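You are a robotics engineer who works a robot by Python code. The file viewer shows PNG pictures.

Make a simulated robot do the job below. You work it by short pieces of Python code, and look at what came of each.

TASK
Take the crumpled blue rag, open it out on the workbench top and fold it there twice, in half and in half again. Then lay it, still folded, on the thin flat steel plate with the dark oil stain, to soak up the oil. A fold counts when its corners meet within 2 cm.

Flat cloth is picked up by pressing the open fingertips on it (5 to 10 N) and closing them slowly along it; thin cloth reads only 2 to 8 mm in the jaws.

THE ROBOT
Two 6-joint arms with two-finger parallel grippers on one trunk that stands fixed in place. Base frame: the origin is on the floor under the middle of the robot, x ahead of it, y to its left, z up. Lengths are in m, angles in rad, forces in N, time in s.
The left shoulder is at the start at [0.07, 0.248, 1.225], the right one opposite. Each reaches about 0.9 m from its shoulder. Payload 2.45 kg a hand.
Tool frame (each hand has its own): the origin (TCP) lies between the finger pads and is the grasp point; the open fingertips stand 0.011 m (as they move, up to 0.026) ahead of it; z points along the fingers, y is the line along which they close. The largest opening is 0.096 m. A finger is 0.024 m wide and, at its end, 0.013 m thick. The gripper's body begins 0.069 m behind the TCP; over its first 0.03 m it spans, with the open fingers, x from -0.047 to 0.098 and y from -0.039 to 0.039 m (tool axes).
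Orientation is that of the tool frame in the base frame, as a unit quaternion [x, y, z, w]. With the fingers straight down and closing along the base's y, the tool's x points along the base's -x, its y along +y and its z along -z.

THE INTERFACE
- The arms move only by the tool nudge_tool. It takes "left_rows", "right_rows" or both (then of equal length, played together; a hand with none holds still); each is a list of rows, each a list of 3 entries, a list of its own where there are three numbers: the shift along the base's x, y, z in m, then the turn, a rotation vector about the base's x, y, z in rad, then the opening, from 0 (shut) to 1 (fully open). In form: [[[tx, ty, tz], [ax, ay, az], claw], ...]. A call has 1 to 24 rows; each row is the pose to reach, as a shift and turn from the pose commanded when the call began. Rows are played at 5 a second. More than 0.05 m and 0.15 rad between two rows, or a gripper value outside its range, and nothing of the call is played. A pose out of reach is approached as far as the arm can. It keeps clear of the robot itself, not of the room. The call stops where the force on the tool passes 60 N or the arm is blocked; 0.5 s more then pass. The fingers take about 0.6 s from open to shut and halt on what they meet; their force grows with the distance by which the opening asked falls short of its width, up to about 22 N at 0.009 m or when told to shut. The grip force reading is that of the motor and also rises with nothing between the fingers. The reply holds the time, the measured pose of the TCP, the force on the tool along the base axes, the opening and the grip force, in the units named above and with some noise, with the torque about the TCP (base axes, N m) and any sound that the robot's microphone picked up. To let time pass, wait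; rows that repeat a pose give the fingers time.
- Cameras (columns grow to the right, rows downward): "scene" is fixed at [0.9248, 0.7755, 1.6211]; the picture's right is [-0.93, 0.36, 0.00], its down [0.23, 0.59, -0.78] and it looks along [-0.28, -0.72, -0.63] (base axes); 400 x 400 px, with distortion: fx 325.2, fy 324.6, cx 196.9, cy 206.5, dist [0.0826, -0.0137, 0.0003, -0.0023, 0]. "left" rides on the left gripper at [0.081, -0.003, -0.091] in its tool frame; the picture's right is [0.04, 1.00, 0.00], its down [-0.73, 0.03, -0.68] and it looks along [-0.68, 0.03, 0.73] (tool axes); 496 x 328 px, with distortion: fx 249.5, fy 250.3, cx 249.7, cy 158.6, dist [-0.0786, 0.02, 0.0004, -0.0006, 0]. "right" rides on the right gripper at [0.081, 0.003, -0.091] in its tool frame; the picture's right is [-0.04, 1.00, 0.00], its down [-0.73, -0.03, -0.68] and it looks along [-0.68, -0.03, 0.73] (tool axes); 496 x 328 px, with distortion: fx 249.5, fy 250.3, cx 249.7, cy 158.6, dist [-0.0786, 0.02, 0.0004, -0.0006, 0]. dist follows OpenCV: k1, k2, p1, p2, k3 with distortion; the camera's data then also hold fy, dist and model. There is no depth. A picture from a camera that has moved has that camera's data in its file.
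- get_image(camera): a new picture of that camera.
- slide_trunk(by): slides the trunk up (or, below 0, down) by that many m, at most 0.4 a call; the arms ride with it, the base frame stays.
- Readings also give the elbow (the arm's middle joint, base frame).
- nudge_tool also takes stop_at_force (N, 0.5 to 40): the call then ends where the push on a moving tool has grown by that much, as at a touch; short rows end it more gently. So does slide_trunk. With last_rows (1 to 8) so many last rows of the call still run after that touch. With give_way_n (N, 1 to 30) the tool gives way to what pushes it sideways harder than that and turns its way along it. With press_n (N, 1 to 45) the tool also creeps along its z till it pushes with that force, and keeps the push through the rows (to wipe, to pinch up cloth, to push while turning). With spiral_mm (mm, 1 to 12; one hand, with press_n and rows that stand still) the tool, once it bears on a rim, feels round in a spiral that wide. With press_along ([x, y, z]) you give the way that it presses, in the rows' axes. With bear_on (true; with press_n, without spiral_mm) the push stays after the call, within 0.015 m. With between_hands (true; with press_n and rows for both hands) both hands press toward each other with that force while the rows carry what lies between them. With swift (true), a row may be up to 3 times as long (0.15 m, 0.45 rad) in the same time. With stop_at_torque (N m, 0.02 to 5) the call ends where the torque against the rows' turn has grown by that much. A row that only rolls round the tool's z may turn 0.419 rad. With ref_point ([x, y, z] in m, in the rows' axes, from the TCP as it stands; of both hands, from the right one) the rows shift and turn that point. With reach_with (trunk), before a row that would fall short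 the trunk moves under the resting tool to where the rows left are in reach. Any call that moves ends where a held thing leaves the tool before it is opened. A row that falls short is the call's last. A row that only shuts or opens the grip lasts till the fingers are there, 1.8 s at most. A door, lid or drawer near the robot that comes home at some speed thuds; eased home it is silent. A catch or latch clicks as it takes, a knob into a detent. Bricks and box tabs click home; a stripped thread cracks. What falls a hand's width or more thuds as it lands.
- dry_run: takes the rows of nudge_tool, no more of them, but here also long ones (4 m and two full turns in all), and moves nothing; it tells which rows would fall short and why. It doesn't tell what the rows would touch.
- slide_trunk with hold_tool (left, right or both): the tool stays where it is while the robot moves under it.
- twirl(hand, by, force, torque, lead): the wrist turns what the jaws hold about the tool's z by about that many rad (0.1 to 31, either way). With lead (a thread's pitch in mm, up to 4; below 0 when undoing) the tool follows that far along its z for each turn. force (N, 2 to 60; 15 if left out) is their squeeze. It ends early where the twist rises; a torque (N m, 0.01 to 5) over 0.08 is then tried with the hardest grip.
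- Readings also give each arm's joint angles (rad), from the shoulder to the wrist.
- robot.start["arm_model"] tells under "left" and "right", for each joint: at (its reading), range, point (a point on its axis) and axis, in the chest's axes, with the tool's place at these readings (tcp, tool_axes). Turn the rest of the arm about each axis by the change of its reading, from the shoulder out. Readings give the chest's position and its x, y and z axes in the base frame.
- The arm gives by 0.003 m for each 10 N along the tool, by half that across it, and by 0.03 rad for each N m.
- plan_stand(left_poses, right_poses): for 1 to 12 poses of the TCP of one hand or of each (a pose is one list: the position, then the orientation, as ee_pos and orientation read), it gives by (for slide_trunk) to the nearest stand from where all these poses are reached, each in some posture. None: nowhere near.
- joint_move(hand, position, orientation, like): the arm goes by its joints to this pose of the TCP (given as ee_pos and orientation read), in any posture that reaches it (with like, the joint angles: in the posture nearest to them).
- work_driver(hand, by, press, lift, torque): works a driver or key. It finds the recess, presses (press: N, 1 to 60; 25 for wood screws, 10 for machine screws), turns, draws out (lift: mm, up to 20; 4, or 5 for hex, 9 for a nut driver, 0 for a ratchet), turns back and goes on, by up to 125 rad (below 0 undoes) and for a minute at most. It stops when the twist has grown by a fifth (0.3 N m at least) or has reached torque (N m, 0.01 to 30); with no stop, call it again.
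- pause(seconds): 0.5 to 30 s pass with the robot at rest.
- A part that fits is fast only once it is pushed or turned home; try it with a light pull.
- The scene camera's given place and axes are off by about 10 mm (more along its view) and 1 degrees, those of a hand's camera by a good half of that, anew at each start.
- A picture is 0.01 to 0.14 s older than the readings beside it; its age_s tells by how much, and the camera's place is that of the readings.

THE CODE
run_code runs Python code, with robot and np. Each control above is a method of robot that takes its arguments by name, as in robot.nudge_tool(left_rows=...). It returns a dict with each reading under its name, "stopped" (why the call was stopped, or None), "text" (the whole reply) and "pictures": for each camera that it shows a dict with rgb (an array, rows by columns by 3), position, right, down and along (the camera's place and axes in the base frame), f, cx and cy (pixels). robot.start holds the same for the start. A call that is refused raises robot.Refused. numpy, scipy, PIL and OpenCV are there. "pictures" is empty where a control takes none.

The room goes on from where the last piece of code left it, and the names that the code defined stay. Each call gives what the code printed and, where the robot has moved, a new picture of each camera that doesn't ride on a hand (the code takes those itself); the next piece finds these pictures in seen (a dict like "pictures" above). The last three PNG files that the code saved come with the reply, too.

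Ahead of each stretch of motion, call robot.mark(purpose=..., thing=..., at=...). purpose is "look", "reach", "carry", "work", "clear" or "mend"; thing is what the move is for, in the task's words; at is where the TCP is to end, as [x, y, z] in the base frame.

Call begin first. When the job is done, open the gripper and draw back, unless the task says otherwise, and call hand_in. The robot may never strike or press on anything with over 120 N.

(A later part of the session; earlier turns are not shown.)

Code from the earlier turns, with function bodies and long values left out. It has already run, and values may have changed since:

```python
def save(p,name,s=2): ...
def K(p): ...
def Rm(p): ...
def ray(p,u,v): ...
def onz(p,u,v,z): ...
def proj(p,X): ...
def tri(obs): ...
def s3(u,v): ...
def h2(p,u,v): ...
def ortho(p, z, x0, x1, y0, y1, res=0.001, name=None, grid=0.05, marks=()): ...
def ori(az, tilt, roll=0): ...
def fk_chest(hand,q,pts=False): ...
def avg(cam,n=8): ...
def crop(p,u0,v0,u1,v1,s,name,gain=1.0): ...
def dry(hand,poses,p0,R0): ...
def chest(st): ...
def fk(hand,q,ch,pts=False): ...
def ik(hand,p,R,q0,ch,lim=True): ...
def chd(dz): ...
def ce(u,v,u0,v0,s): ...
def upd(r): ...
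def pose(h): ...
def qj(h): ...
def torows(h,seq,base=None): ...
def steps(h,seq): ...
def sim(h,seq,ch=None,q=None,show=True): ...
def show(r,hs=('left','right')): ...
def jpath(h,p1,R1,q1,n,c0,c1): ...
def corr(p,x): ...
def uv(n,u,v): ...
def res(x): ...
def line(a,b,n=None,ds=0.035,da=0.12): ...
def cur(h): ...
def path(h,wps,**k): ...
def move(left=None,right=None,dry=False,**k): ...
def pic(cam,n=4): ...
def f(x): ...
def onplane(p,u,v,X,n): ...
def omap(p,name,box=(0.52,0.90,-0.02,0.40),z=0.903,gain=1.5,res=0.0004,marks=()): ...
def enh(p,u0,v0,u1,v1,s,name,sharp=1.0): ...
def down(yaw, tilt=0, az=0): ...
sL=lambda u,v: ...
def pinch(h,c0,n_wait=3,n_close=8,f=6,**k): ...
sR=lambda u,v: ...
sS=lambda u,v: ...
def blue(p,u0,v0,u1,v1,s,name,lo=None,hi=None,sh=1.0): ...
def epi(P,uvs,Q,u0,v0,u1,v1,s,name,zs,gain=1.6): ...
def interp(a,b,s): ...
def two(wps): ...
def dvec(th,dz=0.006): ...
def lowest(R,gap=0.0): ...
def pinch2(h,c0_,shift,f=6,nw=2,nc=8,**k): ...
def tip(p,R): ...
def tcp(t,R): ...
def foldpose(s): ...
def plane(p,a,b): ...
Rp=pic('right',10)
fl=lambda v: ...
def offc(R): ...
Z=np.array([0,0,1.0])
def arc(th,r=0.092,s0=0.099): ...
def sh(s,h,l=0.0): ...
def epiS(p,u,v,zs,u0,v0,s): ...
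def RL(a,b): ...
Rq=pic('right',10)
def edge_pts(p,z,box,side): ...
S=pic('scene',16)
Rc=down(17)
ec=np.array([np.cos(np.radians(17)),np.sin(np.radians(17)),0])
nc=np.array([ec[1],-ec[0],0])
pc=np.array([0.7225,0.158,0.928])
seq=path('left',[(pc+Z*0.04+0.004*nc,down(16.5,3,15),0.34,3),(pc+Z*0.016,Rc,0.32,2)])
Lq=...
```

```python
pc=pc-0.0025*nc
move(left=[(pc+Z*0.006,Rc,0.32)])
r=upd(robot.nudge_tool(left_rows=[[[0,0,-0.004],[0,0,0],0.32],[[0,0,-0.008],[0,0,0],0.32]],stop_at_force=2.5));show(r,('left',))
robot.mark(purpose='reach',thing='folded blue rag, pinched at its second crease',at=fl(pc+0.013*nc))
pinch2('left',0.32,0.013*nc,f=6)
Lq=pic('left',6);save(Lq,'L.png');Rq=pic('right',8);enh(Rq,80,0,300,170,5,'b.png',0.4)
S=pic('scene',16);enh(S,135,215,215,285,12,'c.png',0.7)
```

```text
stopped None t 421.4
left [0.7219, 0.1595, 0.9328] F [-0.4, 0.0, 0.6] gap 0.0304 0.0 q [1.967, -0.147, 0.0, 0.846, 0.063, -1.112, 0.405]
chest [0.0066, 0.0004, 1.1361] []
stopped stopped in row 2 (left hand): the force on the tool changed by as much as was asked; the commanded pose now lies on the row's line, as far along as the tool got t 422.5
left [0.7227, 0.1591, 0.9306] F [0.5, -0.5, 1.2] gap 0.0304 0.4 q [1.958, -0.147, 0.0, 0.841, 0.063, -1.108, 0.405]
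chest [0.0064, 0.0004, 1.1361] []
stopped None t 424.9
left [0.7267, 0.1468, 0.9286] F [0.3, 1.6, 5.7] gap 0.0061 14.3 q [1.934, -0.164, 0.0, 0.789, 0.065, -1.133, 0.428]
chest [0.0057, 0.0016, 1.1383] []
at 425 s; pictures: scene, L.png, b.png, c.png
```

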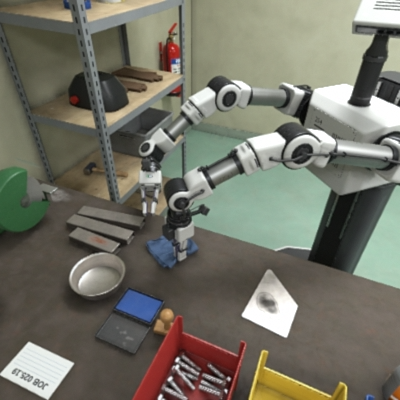

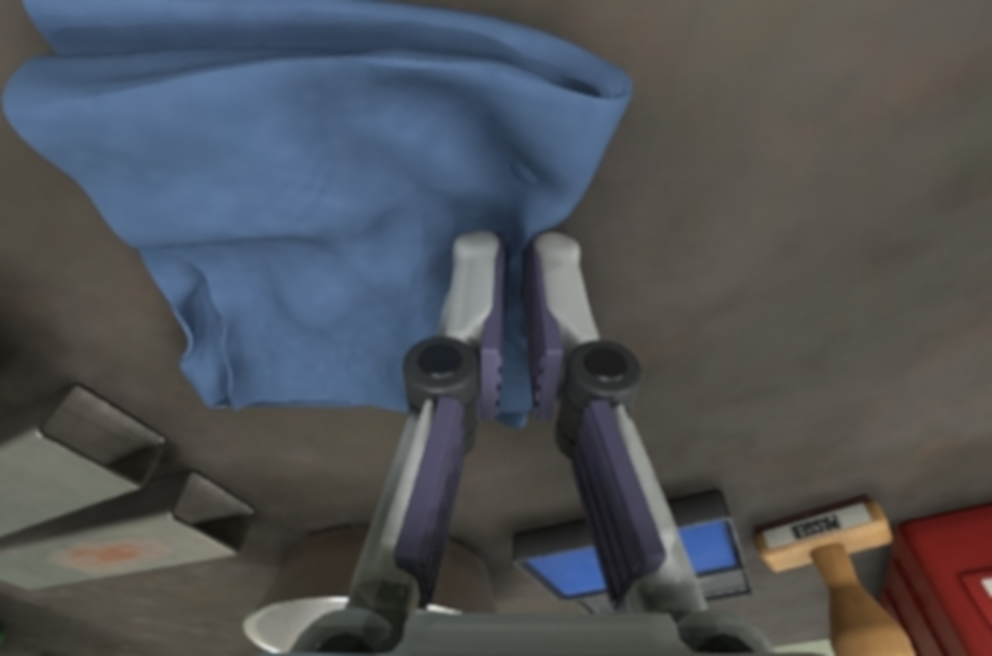

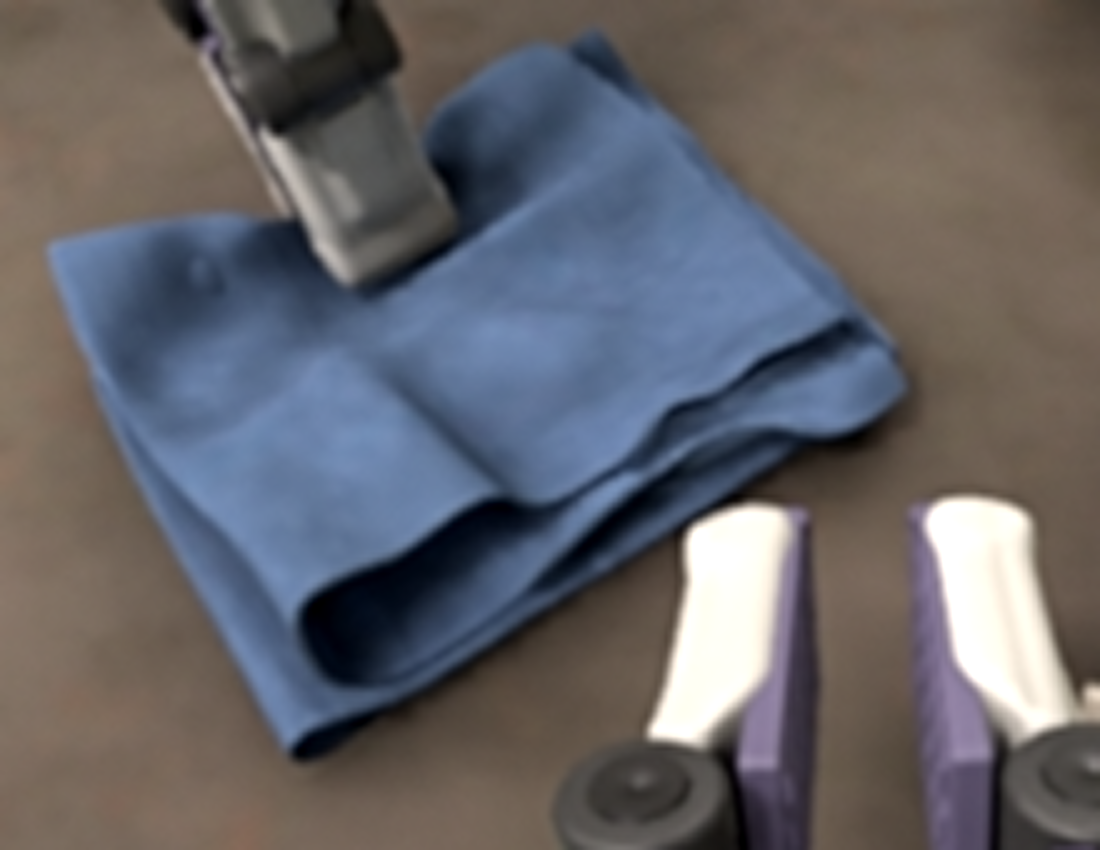

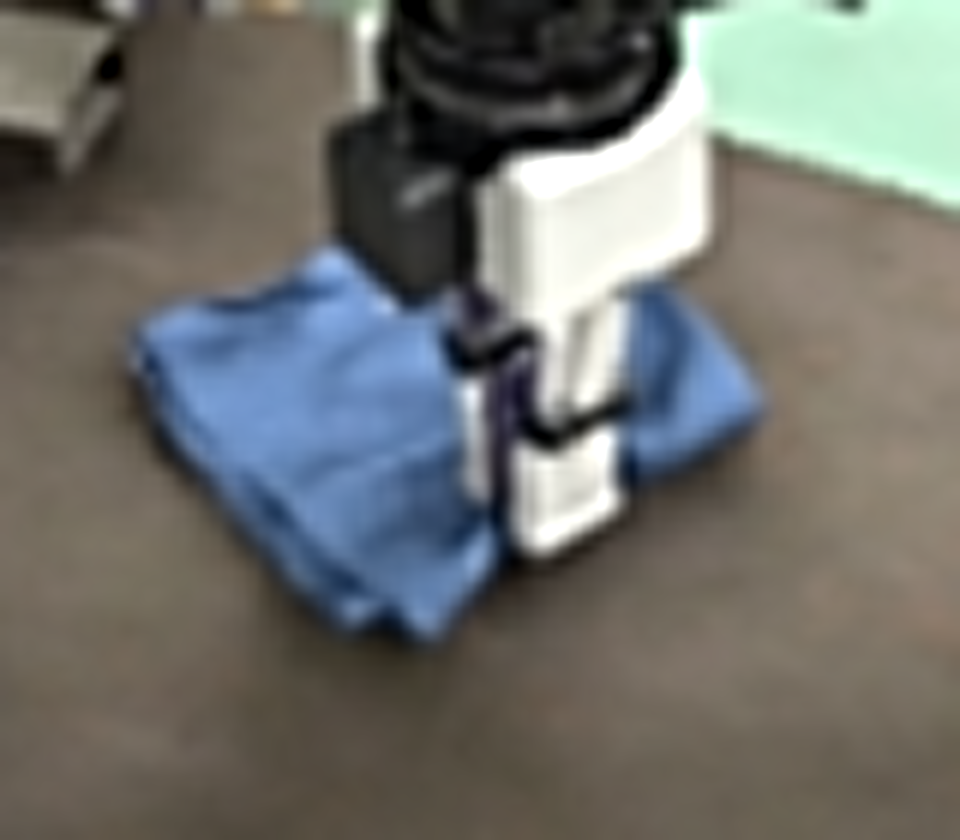

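```python
e37=np.array([np.cos(np.radians(37)),np.sin(np.radians(37)),0]);e127=np.array([-e37[1],e37[0],0])
g0=pose('left')[0].copy();g0[2]=0.9295
g1=0.680*e37+0.014*e127;g1[2]=0.9325;print(g1)
Lg=np.linalg.norm((g1-g0)[:2]);dgv=(g1-g0)*[1,1,0]/Lg;print(Lg,np.degrees(np.arctan2(dgv[1],dgv[0])))
def carry(s,h):
    yaw=37-20*np.exp(-s/0.075)*(1-s/Lg)
    return (g0+dgv*s+Z*h,down(yaw),0)
seq=[carry(*a) for a in [(0.001,0.006),(0.005,0.015),(0.014,0.024),(0.028,0.030),(0.045,0.032),(0.06,0.032)]]
if move(left=seq,dry=True):
    robot.mark(purpose='carry',thing='folded blue rag, to the oil stain on the steel plate',at=fl(g1))
    move(left=seq)
    Lq=pic('left',6);save(Lq,'L.png');Rq=pic('right',8);enh(Rq,40,0,260,150,5,'b.png',0.4)
    S=pic('scene',12);enh(S,145,220,235,300,11,'c.png',0.7)
```

```text
[0.5346 0.4204 0.9325]
0.33428982338155316 125.06541174862548
6 [(np.float64(0.0171), 0.0573)] every row is in reach
stopped None t 426.6
left [0.6915, 0.1968, 0.9589] F [1.7, -1.1, 0.0] gap 0.002 19.9 q [2.122, -0.096, 0.0, 1.107, 0.054, -1.007, 0.565]
chest [0.0062, 0.0017, 1.1383] []
at 438 s; pictures: scene, L.png, b.png, c.png
```

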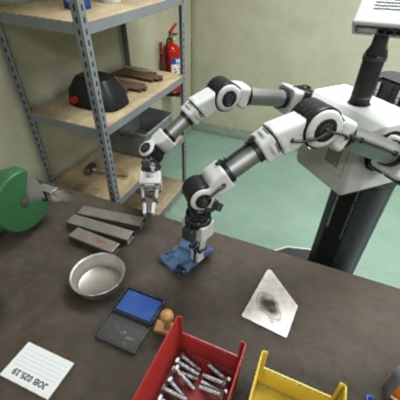

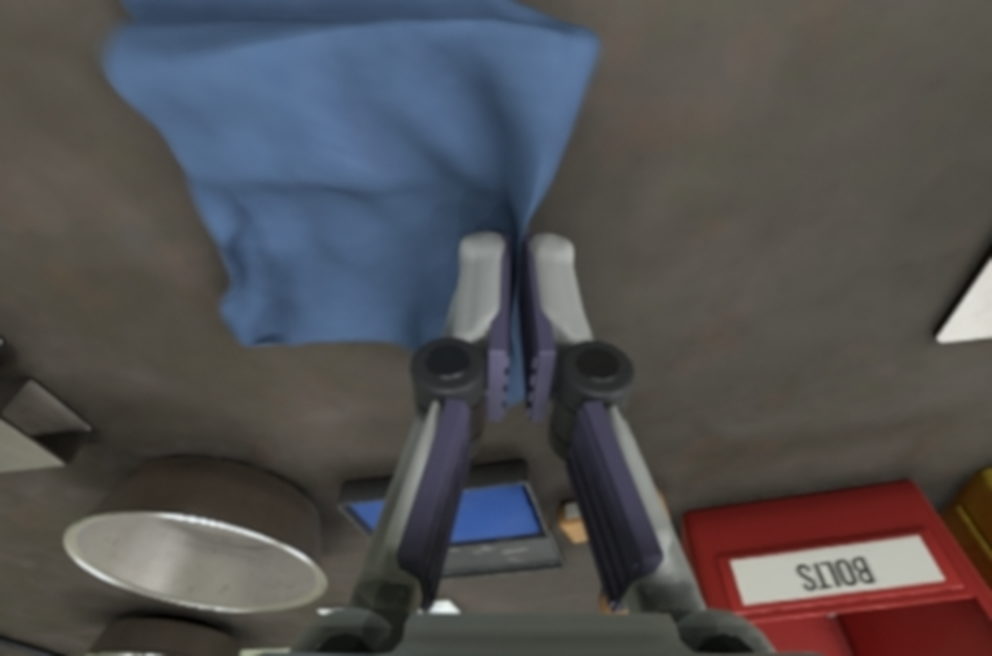

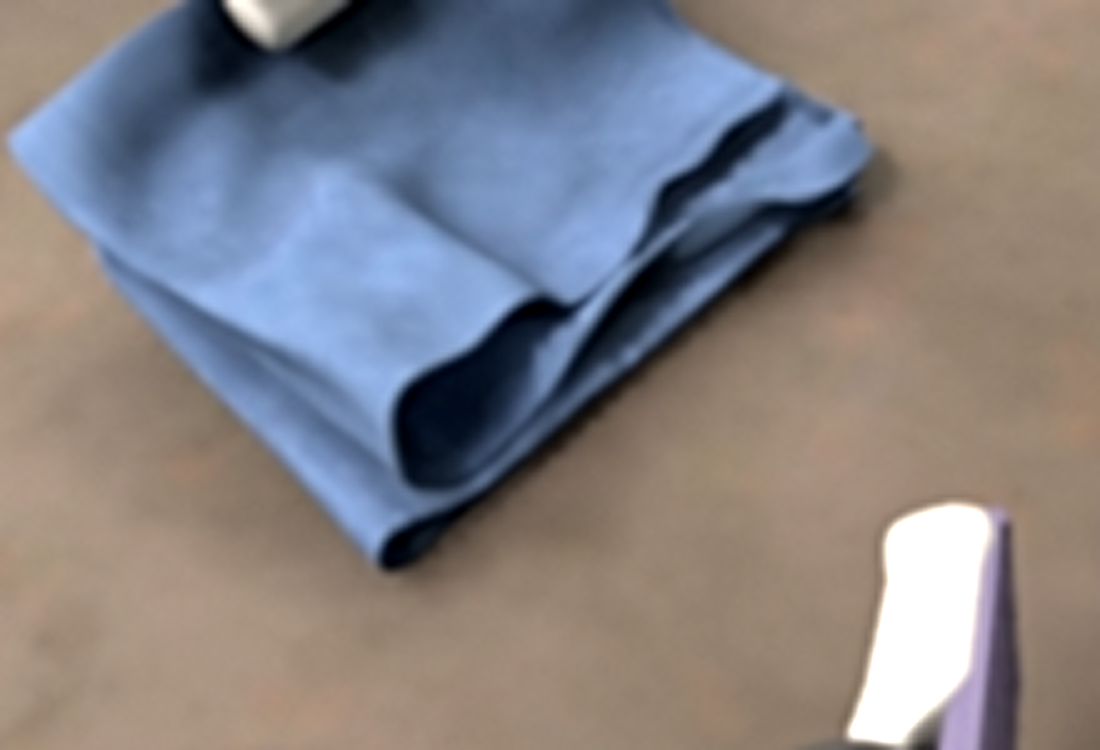

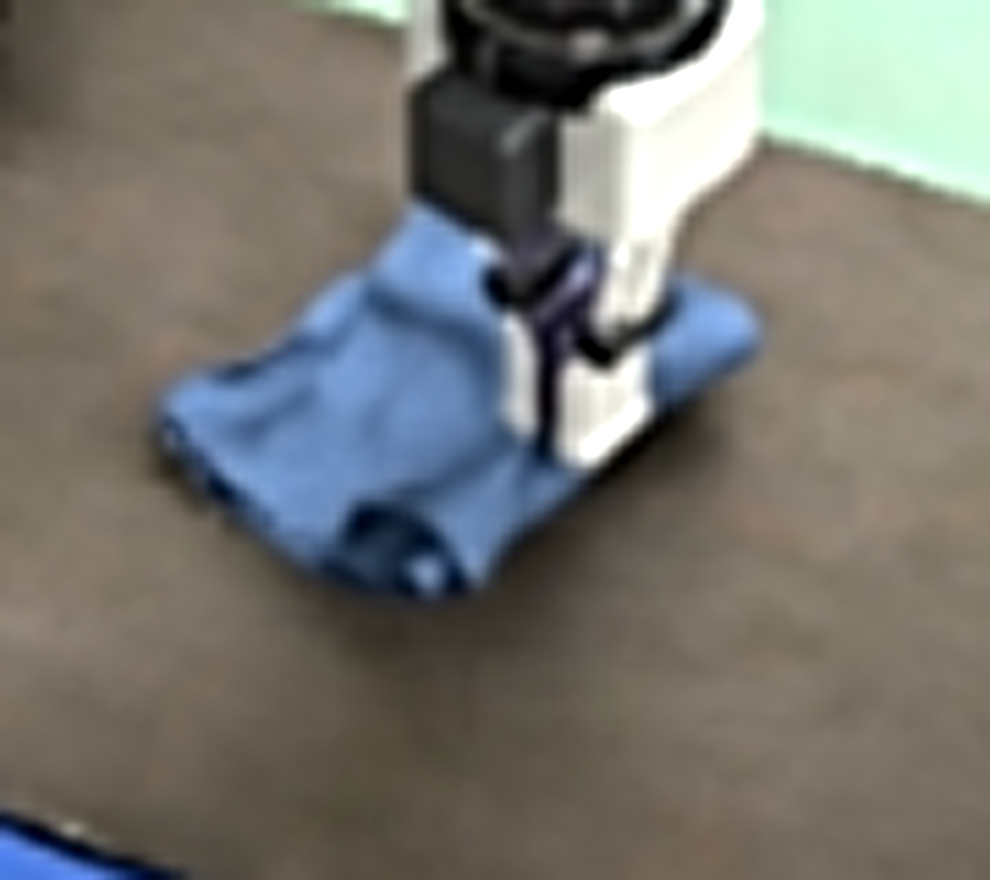

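```python
ss=[0.07,0.086,0.106,0.128,0.150,0.172,0.194,0.216,0.238,0.258,0.277,0.294,0.308,0.319]
sl=[carry(s,0.032) for s in ss]+[carry(0.326,0.027),carry(0.331,0.020),carry(0.334,0.013)]
sr=path('right',[(np.array([0.66,-0.17,1.05]),ori(45,58,180),1.0,12)])
if move(left=sl,right=sr,dry=True):
    move(left=sl,right=sr)
    Lq=pic('left',4);save(Lq,'L.png')
    S=pic('scene',6);enh(S,225,255,310,345,10,'c.png',0.7)
    omap(Lq,'mL.png',box=(0.46,0.70,0.26,0.50),z=0.906,gain=1.2,res=0.0003,marks=[(0.571,0.378),(0.503,0.28),(0.651,0.389),(0.577,0.476),(0.5,0.414)])
```

```text
17 [(np.float64(0.022), 0.0288), (np.float64(0.0164), 0.0371)] every row is in reach
stopped None t 447.1
left [0.5359, 0.4184, 0.9413] F [-0.5, -0.7, 0.6] gap 0.0037 20.7 q [2.435, 0.504, 0.0, 1.742, -0.586, -0.716, 0.766]
right [0.6576, -0.1702, 1.0521] F [0.0, 0.3, 0.7] gap 0.096 0.0 q [2.45, 0.15, 0.0, 1.859, 1.77, -0.646, 0.648]
chest [0.0043, 0.0002, 1.1376] []
at 451 s; pictures: scene, L.png, c.png, mL.png
```

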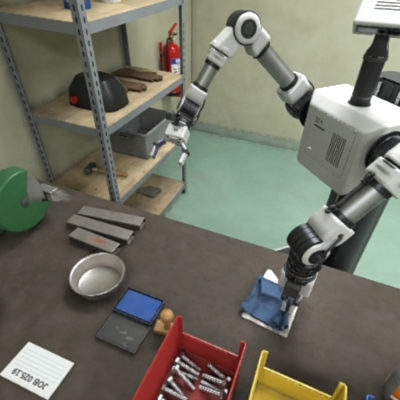

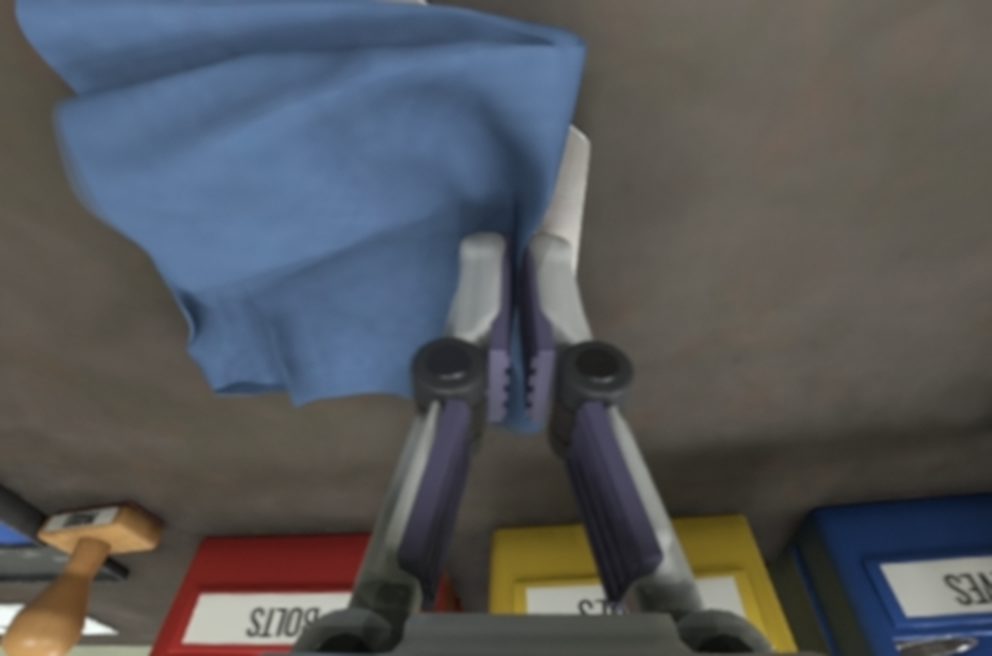

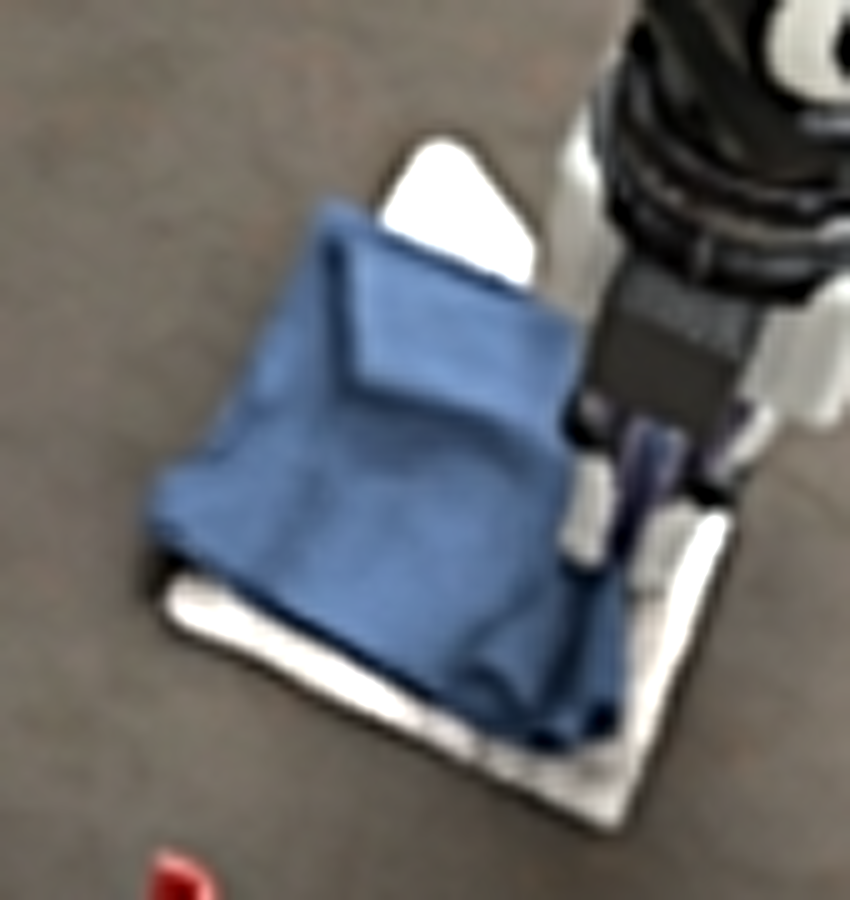

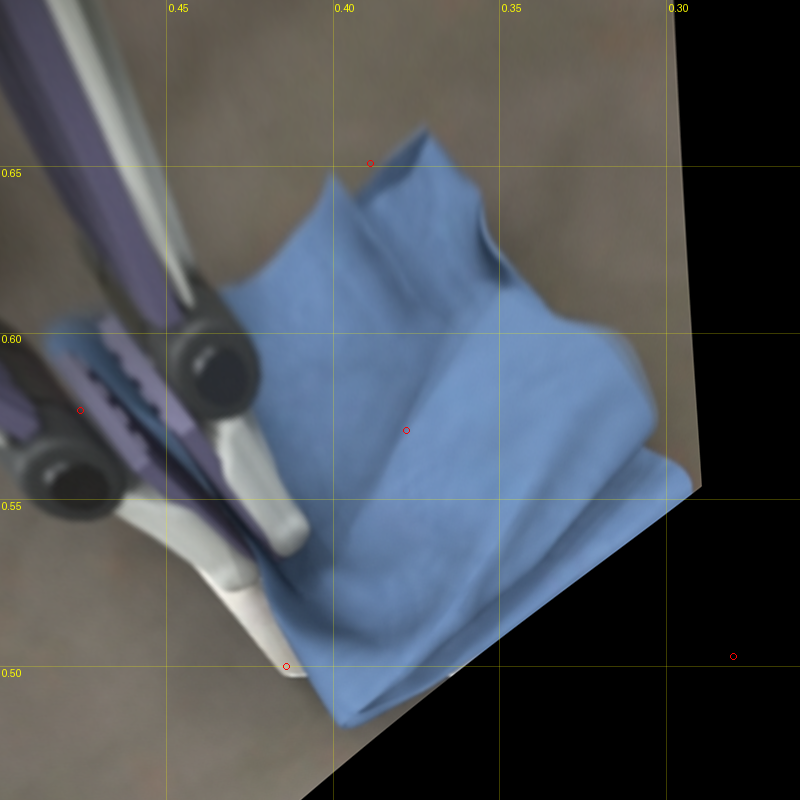

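```python
p0,R37=pose('left');pe=np.array([p0[0],p0[1],0.934])+0.013*e127+0.002*e37
seq=[(p0+0.007*e127+0.001*e37-Z*0.002,R37,0),(pe+Z*0.001,R37,0),(pe,R37,0)]
move(left=seq)
robot.mark(purpose='clear',thing='folded blue rag on the steel plate',at=fl(pe+Z*0.06))
move(left=[(pe,R37,0.12),(pe,R37,0.24),(pe+Z*0.003,R37,0.32),(pe+Z*0.025,R37,0.34),(pe+Z*0.05-0.012*e127,R37,0.34),(pe+Z*0.06-0.03*e127+0.005*e37,R37,0.34)])
Lq=pic('left',6);save(Lq,'L.png')
S=pic('scene',10);enh(S,225,255,310,345,10,'c.png',0.7)
omap(Lq,'mL.png',box=(0.46,0.70,0.26,0.50),z=0.908,gain=1.2,res=0.0003,marks=[(0.571,0.378),(0.503,0.28),(0.651,0.389),(0.577,0.476),(0.5,0.414)])
```

```text
stopped None t 456.3
left [0.5293, 0.432, 0.937] F [-0.3, -0.3, 2.2] gap 0.004 21.2 q [2.438, 0.55, 0.0, 1.751, -0.642, -0.719, 0.789]
chest [0.0039, 0.0, 1.1377] []
stopped None t 458.4
left [0.5507, 0.4084, 0.9909] F [0.2, 0.0, -0.2] gap 0.0327 0.0 q [2.496, 0.442, 0.0, 1.676, -0.475, -0.831, 0.702]
chest [0.004, 0.0006, 1.1376] []
at 458 s; pictures: scene, L.png, c.png, mL.png
```

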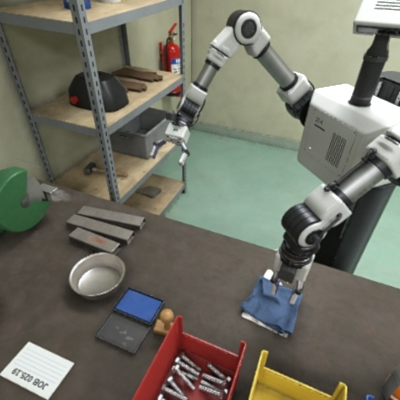

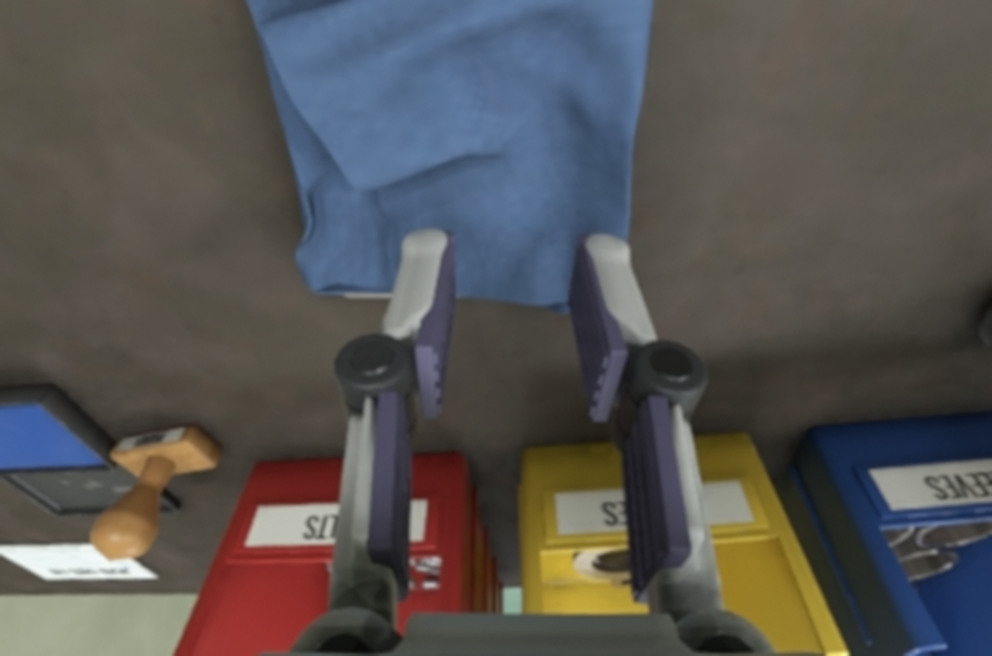

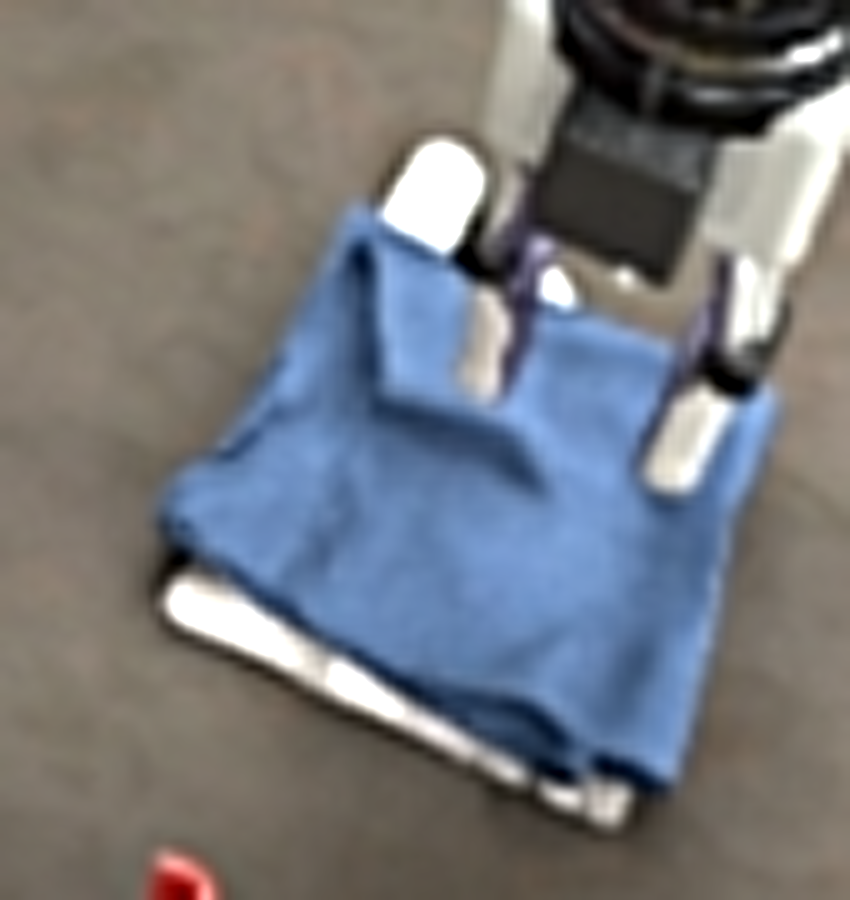

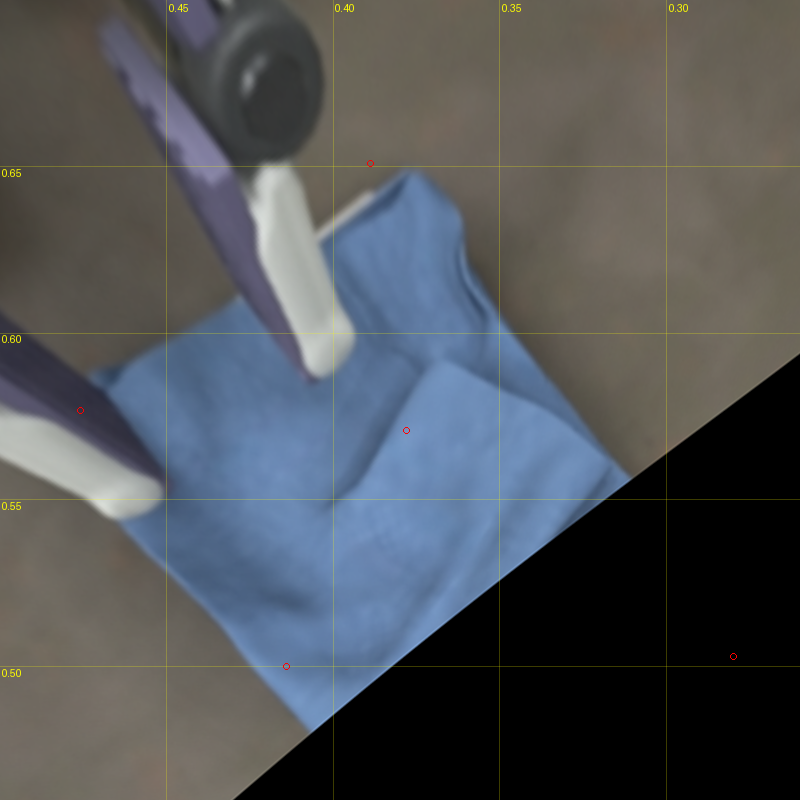

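```python
S=pic('scene',24);Lq=pic('left',10)
omap(S,'mS.png',box=(0.46,0.68,0.27,0.49),z=0.908,gain=1.35,res=0.00022,marks=[(0.571,0.378)])
enh(S,236,298,298,342,16,'c.png',0.8)
enh(Lq,120,40,330,170,5,'a.png',0.8)
```

```text
at 458 s; pictures: mS.png, c.png, a.png
```

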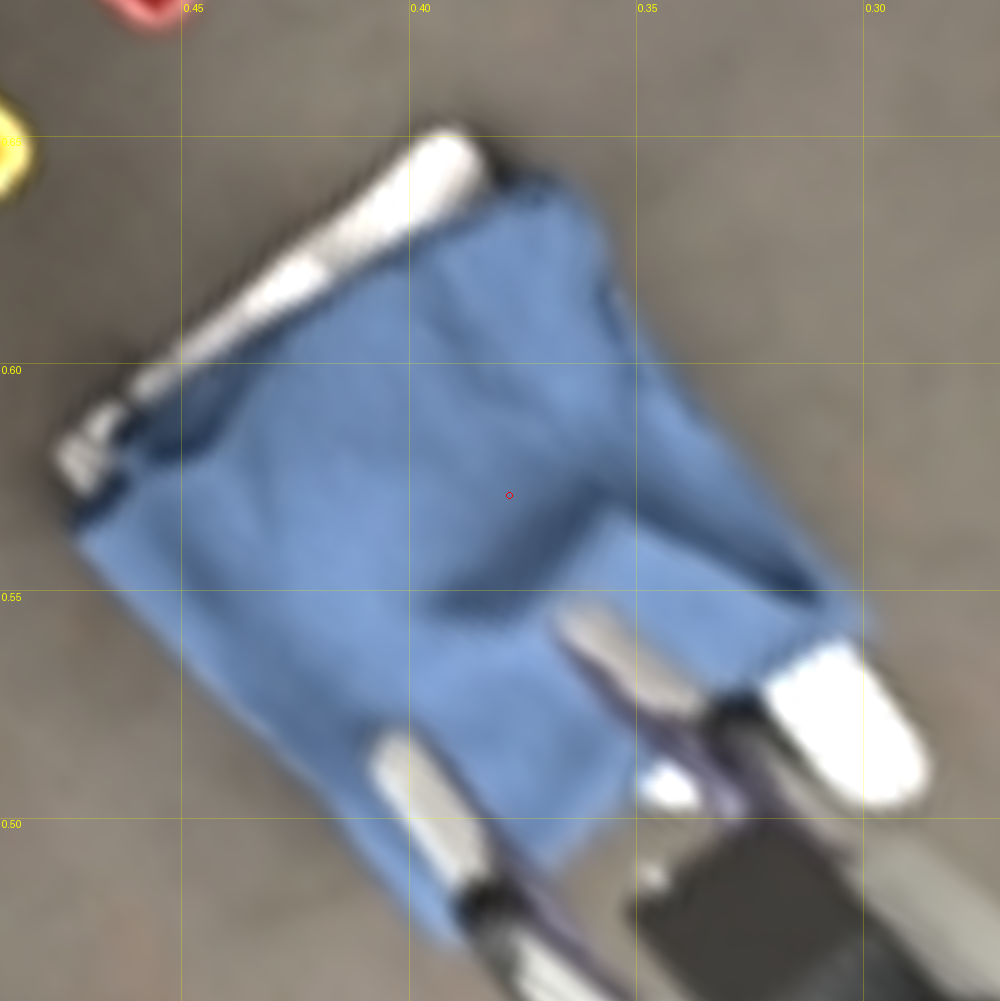

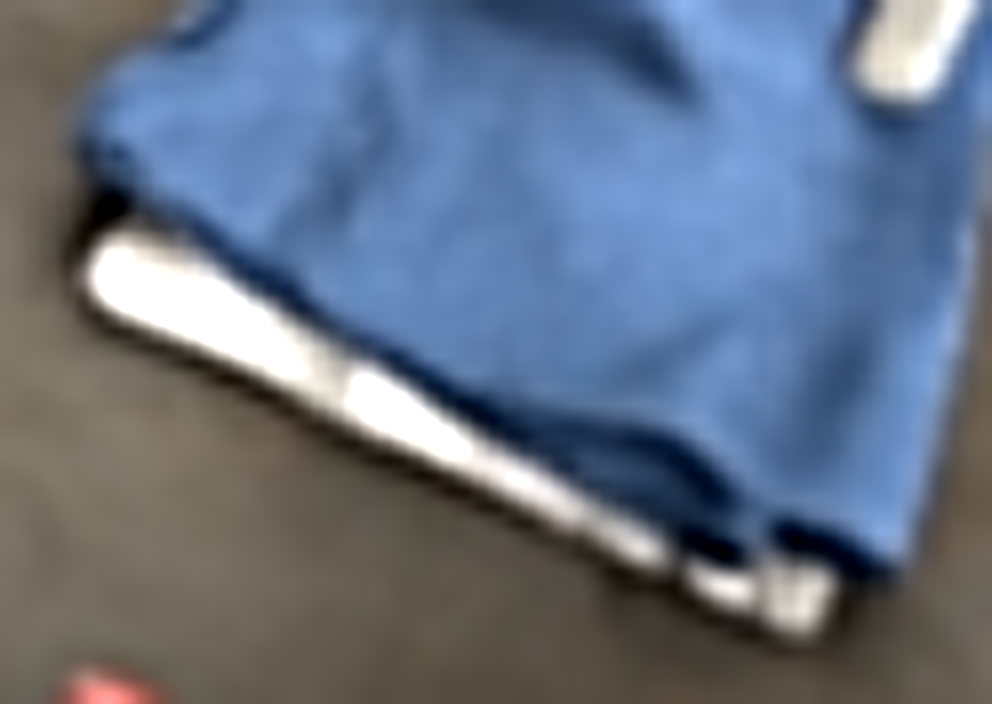

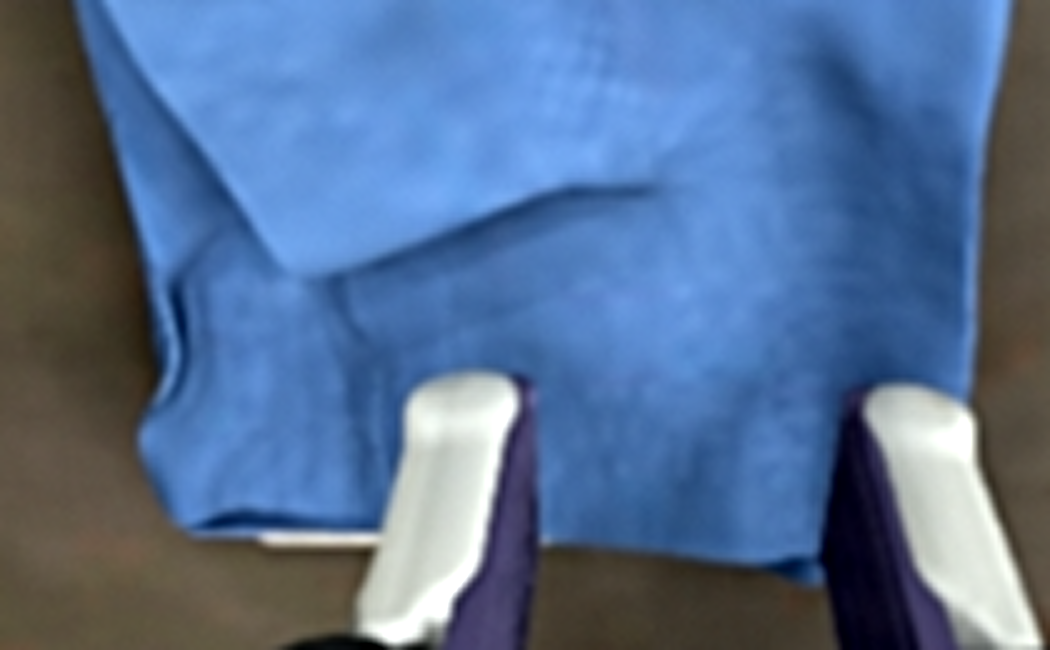

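```python
site=np.array([0.601,0.383,0.0])
ph2=site+Z*0.962
robot.mark(purpose='mend',thing='top layer of the folded blue rag',at=fl(site+Z*0.933))
move(left=path('left',[(ph2+Z*0.012-0.012*e37+0.004*e127,R37,0.31,2),(ph2,R37,0.30,2)]))
Lq2=pic('left',10);save(Lq2,'L.png');enh(Lq2,170,70,330,190,6,'a.png',0.9)
S=pic('scene',12);enh(S,230,270,305,342,13,'c.png',0.8)
```

```text
stopped None t 459.7
left [0.6026, 0.382, 0.9638] F [0.2, -0.1, 0.0] gap 0.0297 0.1 q [2.335, 0.318, 0.0, 1.506, -0.302, -0.826, 0.62]
chest [0.004, -0.0004, 1.1382] []
at 460 s; pictures: scene, L.png, a.png, c.png
```

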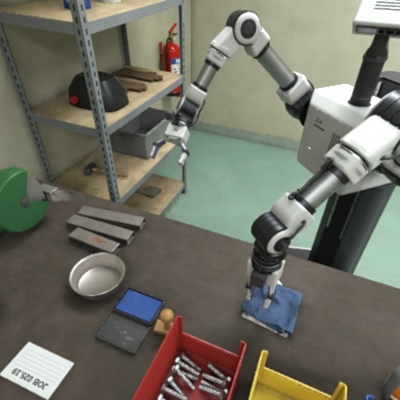

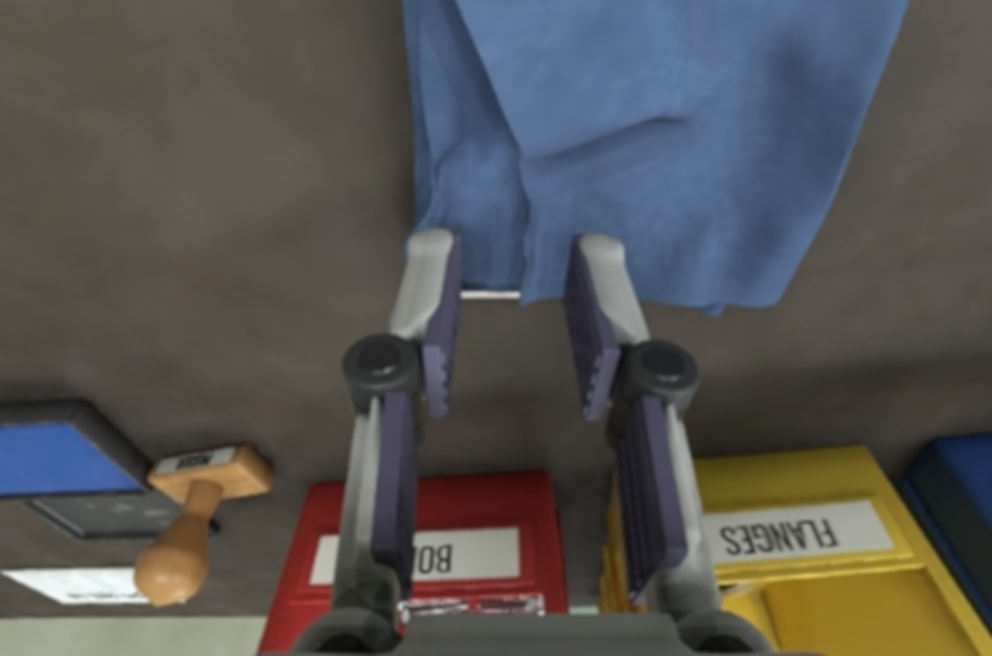

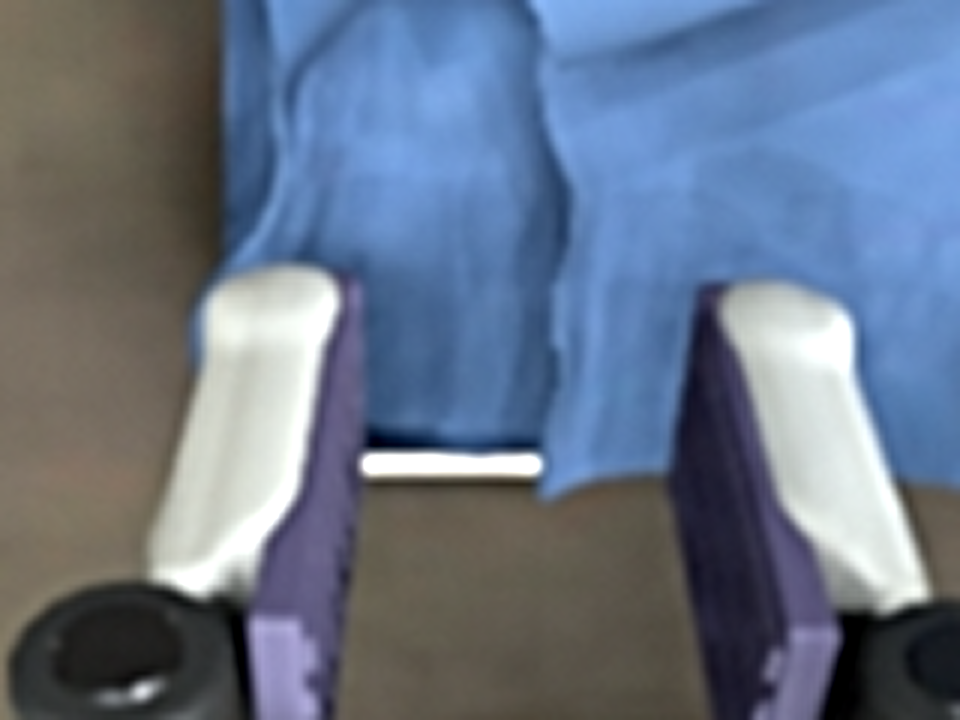

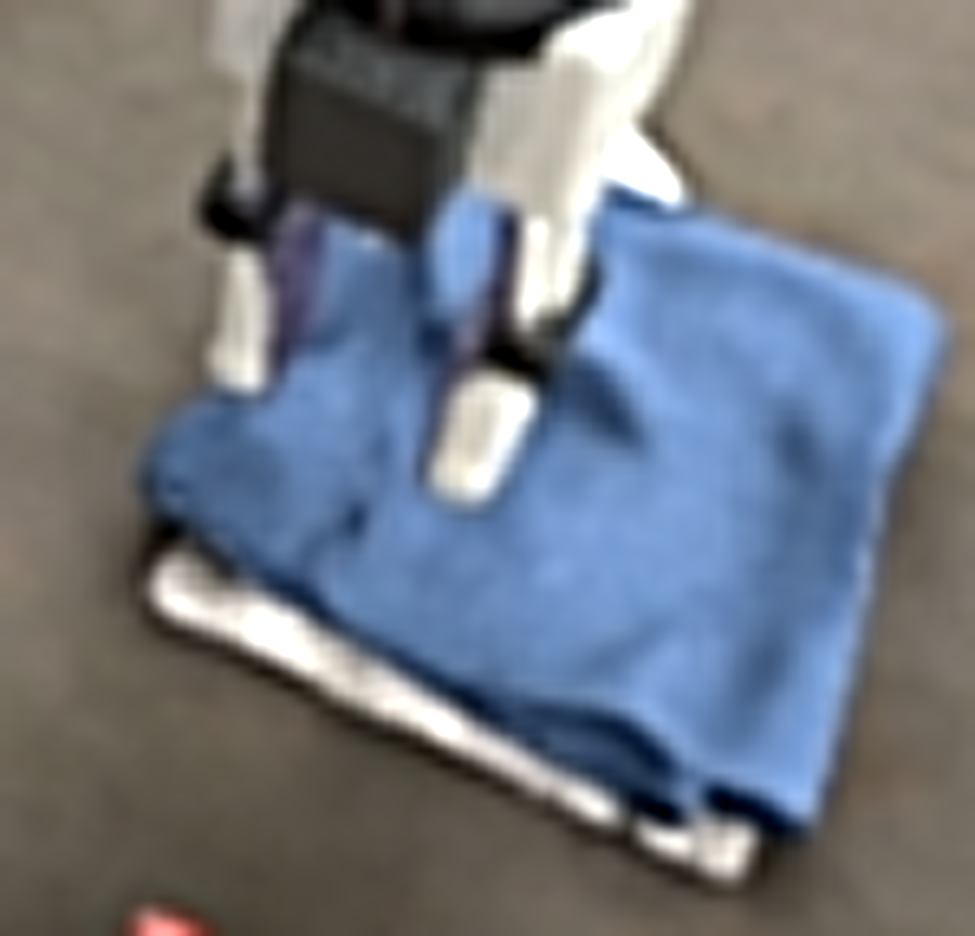

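```python
enh(Lq,170,85,210,155,14,'b.png',1.0)
for n_,a in [('D',(545,500)),('h1',(562,380)),('h2',(572,200)),('valley',(543,80)),('crest',(538,55))]:
    for z in (0.906,0.911,0.916,0.921):
        X=onz(Lq2,*ce(*a,170,70,6),z);print(n_,z,X,'e',np.round([X@e37,X@e127],4),np.round((proj(Lq,X)[0]-[170,85]+.5)*14),np.round((proj(S,X)[0]-[230,270]+.5)*13))
print('c hem',[np.round([onz(Lq2,*ce(*a,170,70,6),0.908)@e for e in (e37,e127)],4) for a in [(192,345),(282,140),(222,200)]])
print('c corner Lq',[np.round([onz(Lq,*ce(*a,120,40,5),0.908)@e for e in (e37,e127)],4) for a in [(185,530),(140,440)]])
print('TCP',np.round([pose('left')[0]@e for e in (e37,e127)],4))
```

```text
D 0.906 [0.6321 0.4161 0.906 ] e [ 0.7552 -0.0481] [487. 972.] [305. 683.]
D 0.911 [0.6288 0.4131 0.911 ] e [ 0.7508 -0.0485] [463. 971.] [315. 649.]
D 0.916 [0.6256 0.4102 0.916 ] e [ 0.7465 -0.0489] [438. 971.] [325. 615.]
D 0.921 [0.6224 0.4072 0.921 ] e [ 0.7421 -0.0493] [411. 971.] [335. 581.]
h1 0.906 [0.6162 0.4053 0.906 ] e [ 0.736  -0.0472] [474. 739.] [350. 607.]
h1 0.911 [0.6135 0.4027 0.911 ] e [ 0.7323 -0.0476] [449. 740.] [358. 576.]
h1 0.916 [0.6108 0.4001 0.916 ] e [ 0.7286 -0.0481] [422. 741.] [367. 545.]
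h1 0.921 [0.6082 0.3975 0.921 ] e [ 0.7249 -0.0485] [394. 743.] [375. 514.]
h2 0.906 [0.597  0.3902 0.906 ] e [ 0.7116 -0.0477] [426. 399.] [397. 510.]
h2 0.911 [0.595  0.3881 0.911 ] e [ 0.7087 -0.0481] [400. 402.] [404. 482.]
h2 0.916 [0.5929 0.3861 0.916 ] e [ 0.7059 -0.0485] [371. 406.] [410. 455.]
h2 0.921 [0.5909 0.384  0.921 ] e [ 0.703 -0.049] [341. 410.] [417. 428.]
valley 0.906 [0.5882 0.3786 0.906 ] e [ 0.6976 -0.0516] [329. 178.] [405. 447.]
valley 0.911 [0.5865 0.3769 0.911 ] e [ 0.6953 -0.0519] [302. 183.] [412. 422.]
valley 0.916 [0.5848 0.3753 0.916 ] e [ 0.6929 -0.0522] [273. 189.] [418. 397.]
valley 0.921 [0.5831 0.3736 0.921 ] e [ 0.6905 -0.0525] [242. 195.] [425. 372.]
crest 0.906 [0.5864 0.3764 0.906 ] e [ 0.6949 -0.0523] [312. 133.] [407. 435.]
crest 0.911 [0.5848 0.3748 0.911 ] e [ 0.6926 -0.0526] [284. 138.] [414. 411.]
crest 0.916 [0.5831 0.3733 0.916 ] e [ 0.6903 -0.0528] [255. 144.] [420. 386.]
crest 0.921 [0.5815 0.3717 0.921 ] e [ 0.6881 -0.0531] [224. 151.] [427. 362.]
c hem [array([ 0.7307, -0.0908]), array([ 0.7042, -0.0788]), array([ 0.7115, -0.0857])]
c corner Lq [array([ 0.7451, -0.0896]), array([ 0.7257, -0.0931])]
TCP [ 0.7112 -0.0576]
at 460 s; pictures: b.png
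```

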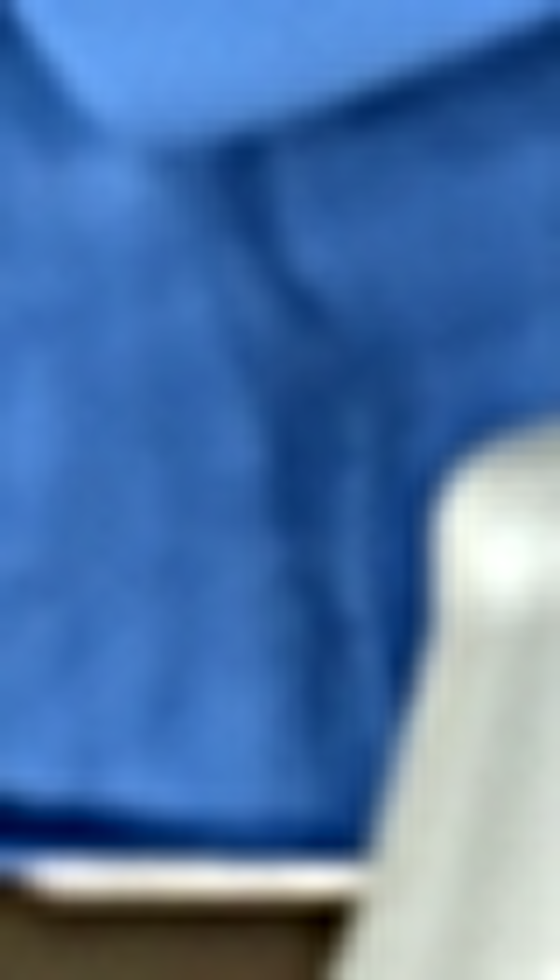

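```python
def E(a,b,z): return a*e37+b*e127+Z*z
Rt=down(37,8,-53);zt=Rt.as_matrix()[:,2];print(zt@e127,lowest(Rt,0.022))
pt=E(0.718,-0.047,0)-0.026*zt;pt[2]=0.9346
robot.mark(purpose='mend',thing='top layer of the folded blue rag',at=fl(pt))
move(left=path('left',[(pt+Z*0.016,Rt,0.23,2),(pt+Z*0.007,Rt,0.23,1)]))
r=upd(robot.nudge_tool(left_rows=[[[0,0,-0.005],[0,0,0],0.23],[[0,0,-0.010],[0,0,0],0.23]],stop_at_force=2.0));show(r,('left',))
Lq2=pic('left',8);save(Lq2,'L.png');enh(Lq2,190,70,330,200,7,'a.png',0.9)
```

```text
-0.13917310096006552 -0.029087124210322404
stopped None t 460.7
left [0.5985, 0.3977, 0.94] F [-0.5, 0.8, 0.3] gap 0.0218 0.2 q [2.332, 0.433, 0.0, 1.553, -0.251, -0.695, 0.501]
chest [0.0039, -0.0005, 1.1382] []
stopped stopped in row 2 (left hand): the force on the tool changed by as much as was asked; the commanded pose now lies on the row's line, as far along as the tool got t 461.7
left [0.5991, 0.3991, 0.9358] F [-0.7, 0.4, 2.9] gap 0.0218 0.1 q [2.323, 0.433, 0.0, 1.555, -0.251, -0.686, 0.503]
chest [0.0042, 0.0005, 1.1378] []
at 462 s; pictures: scene, L.png, a.png
```

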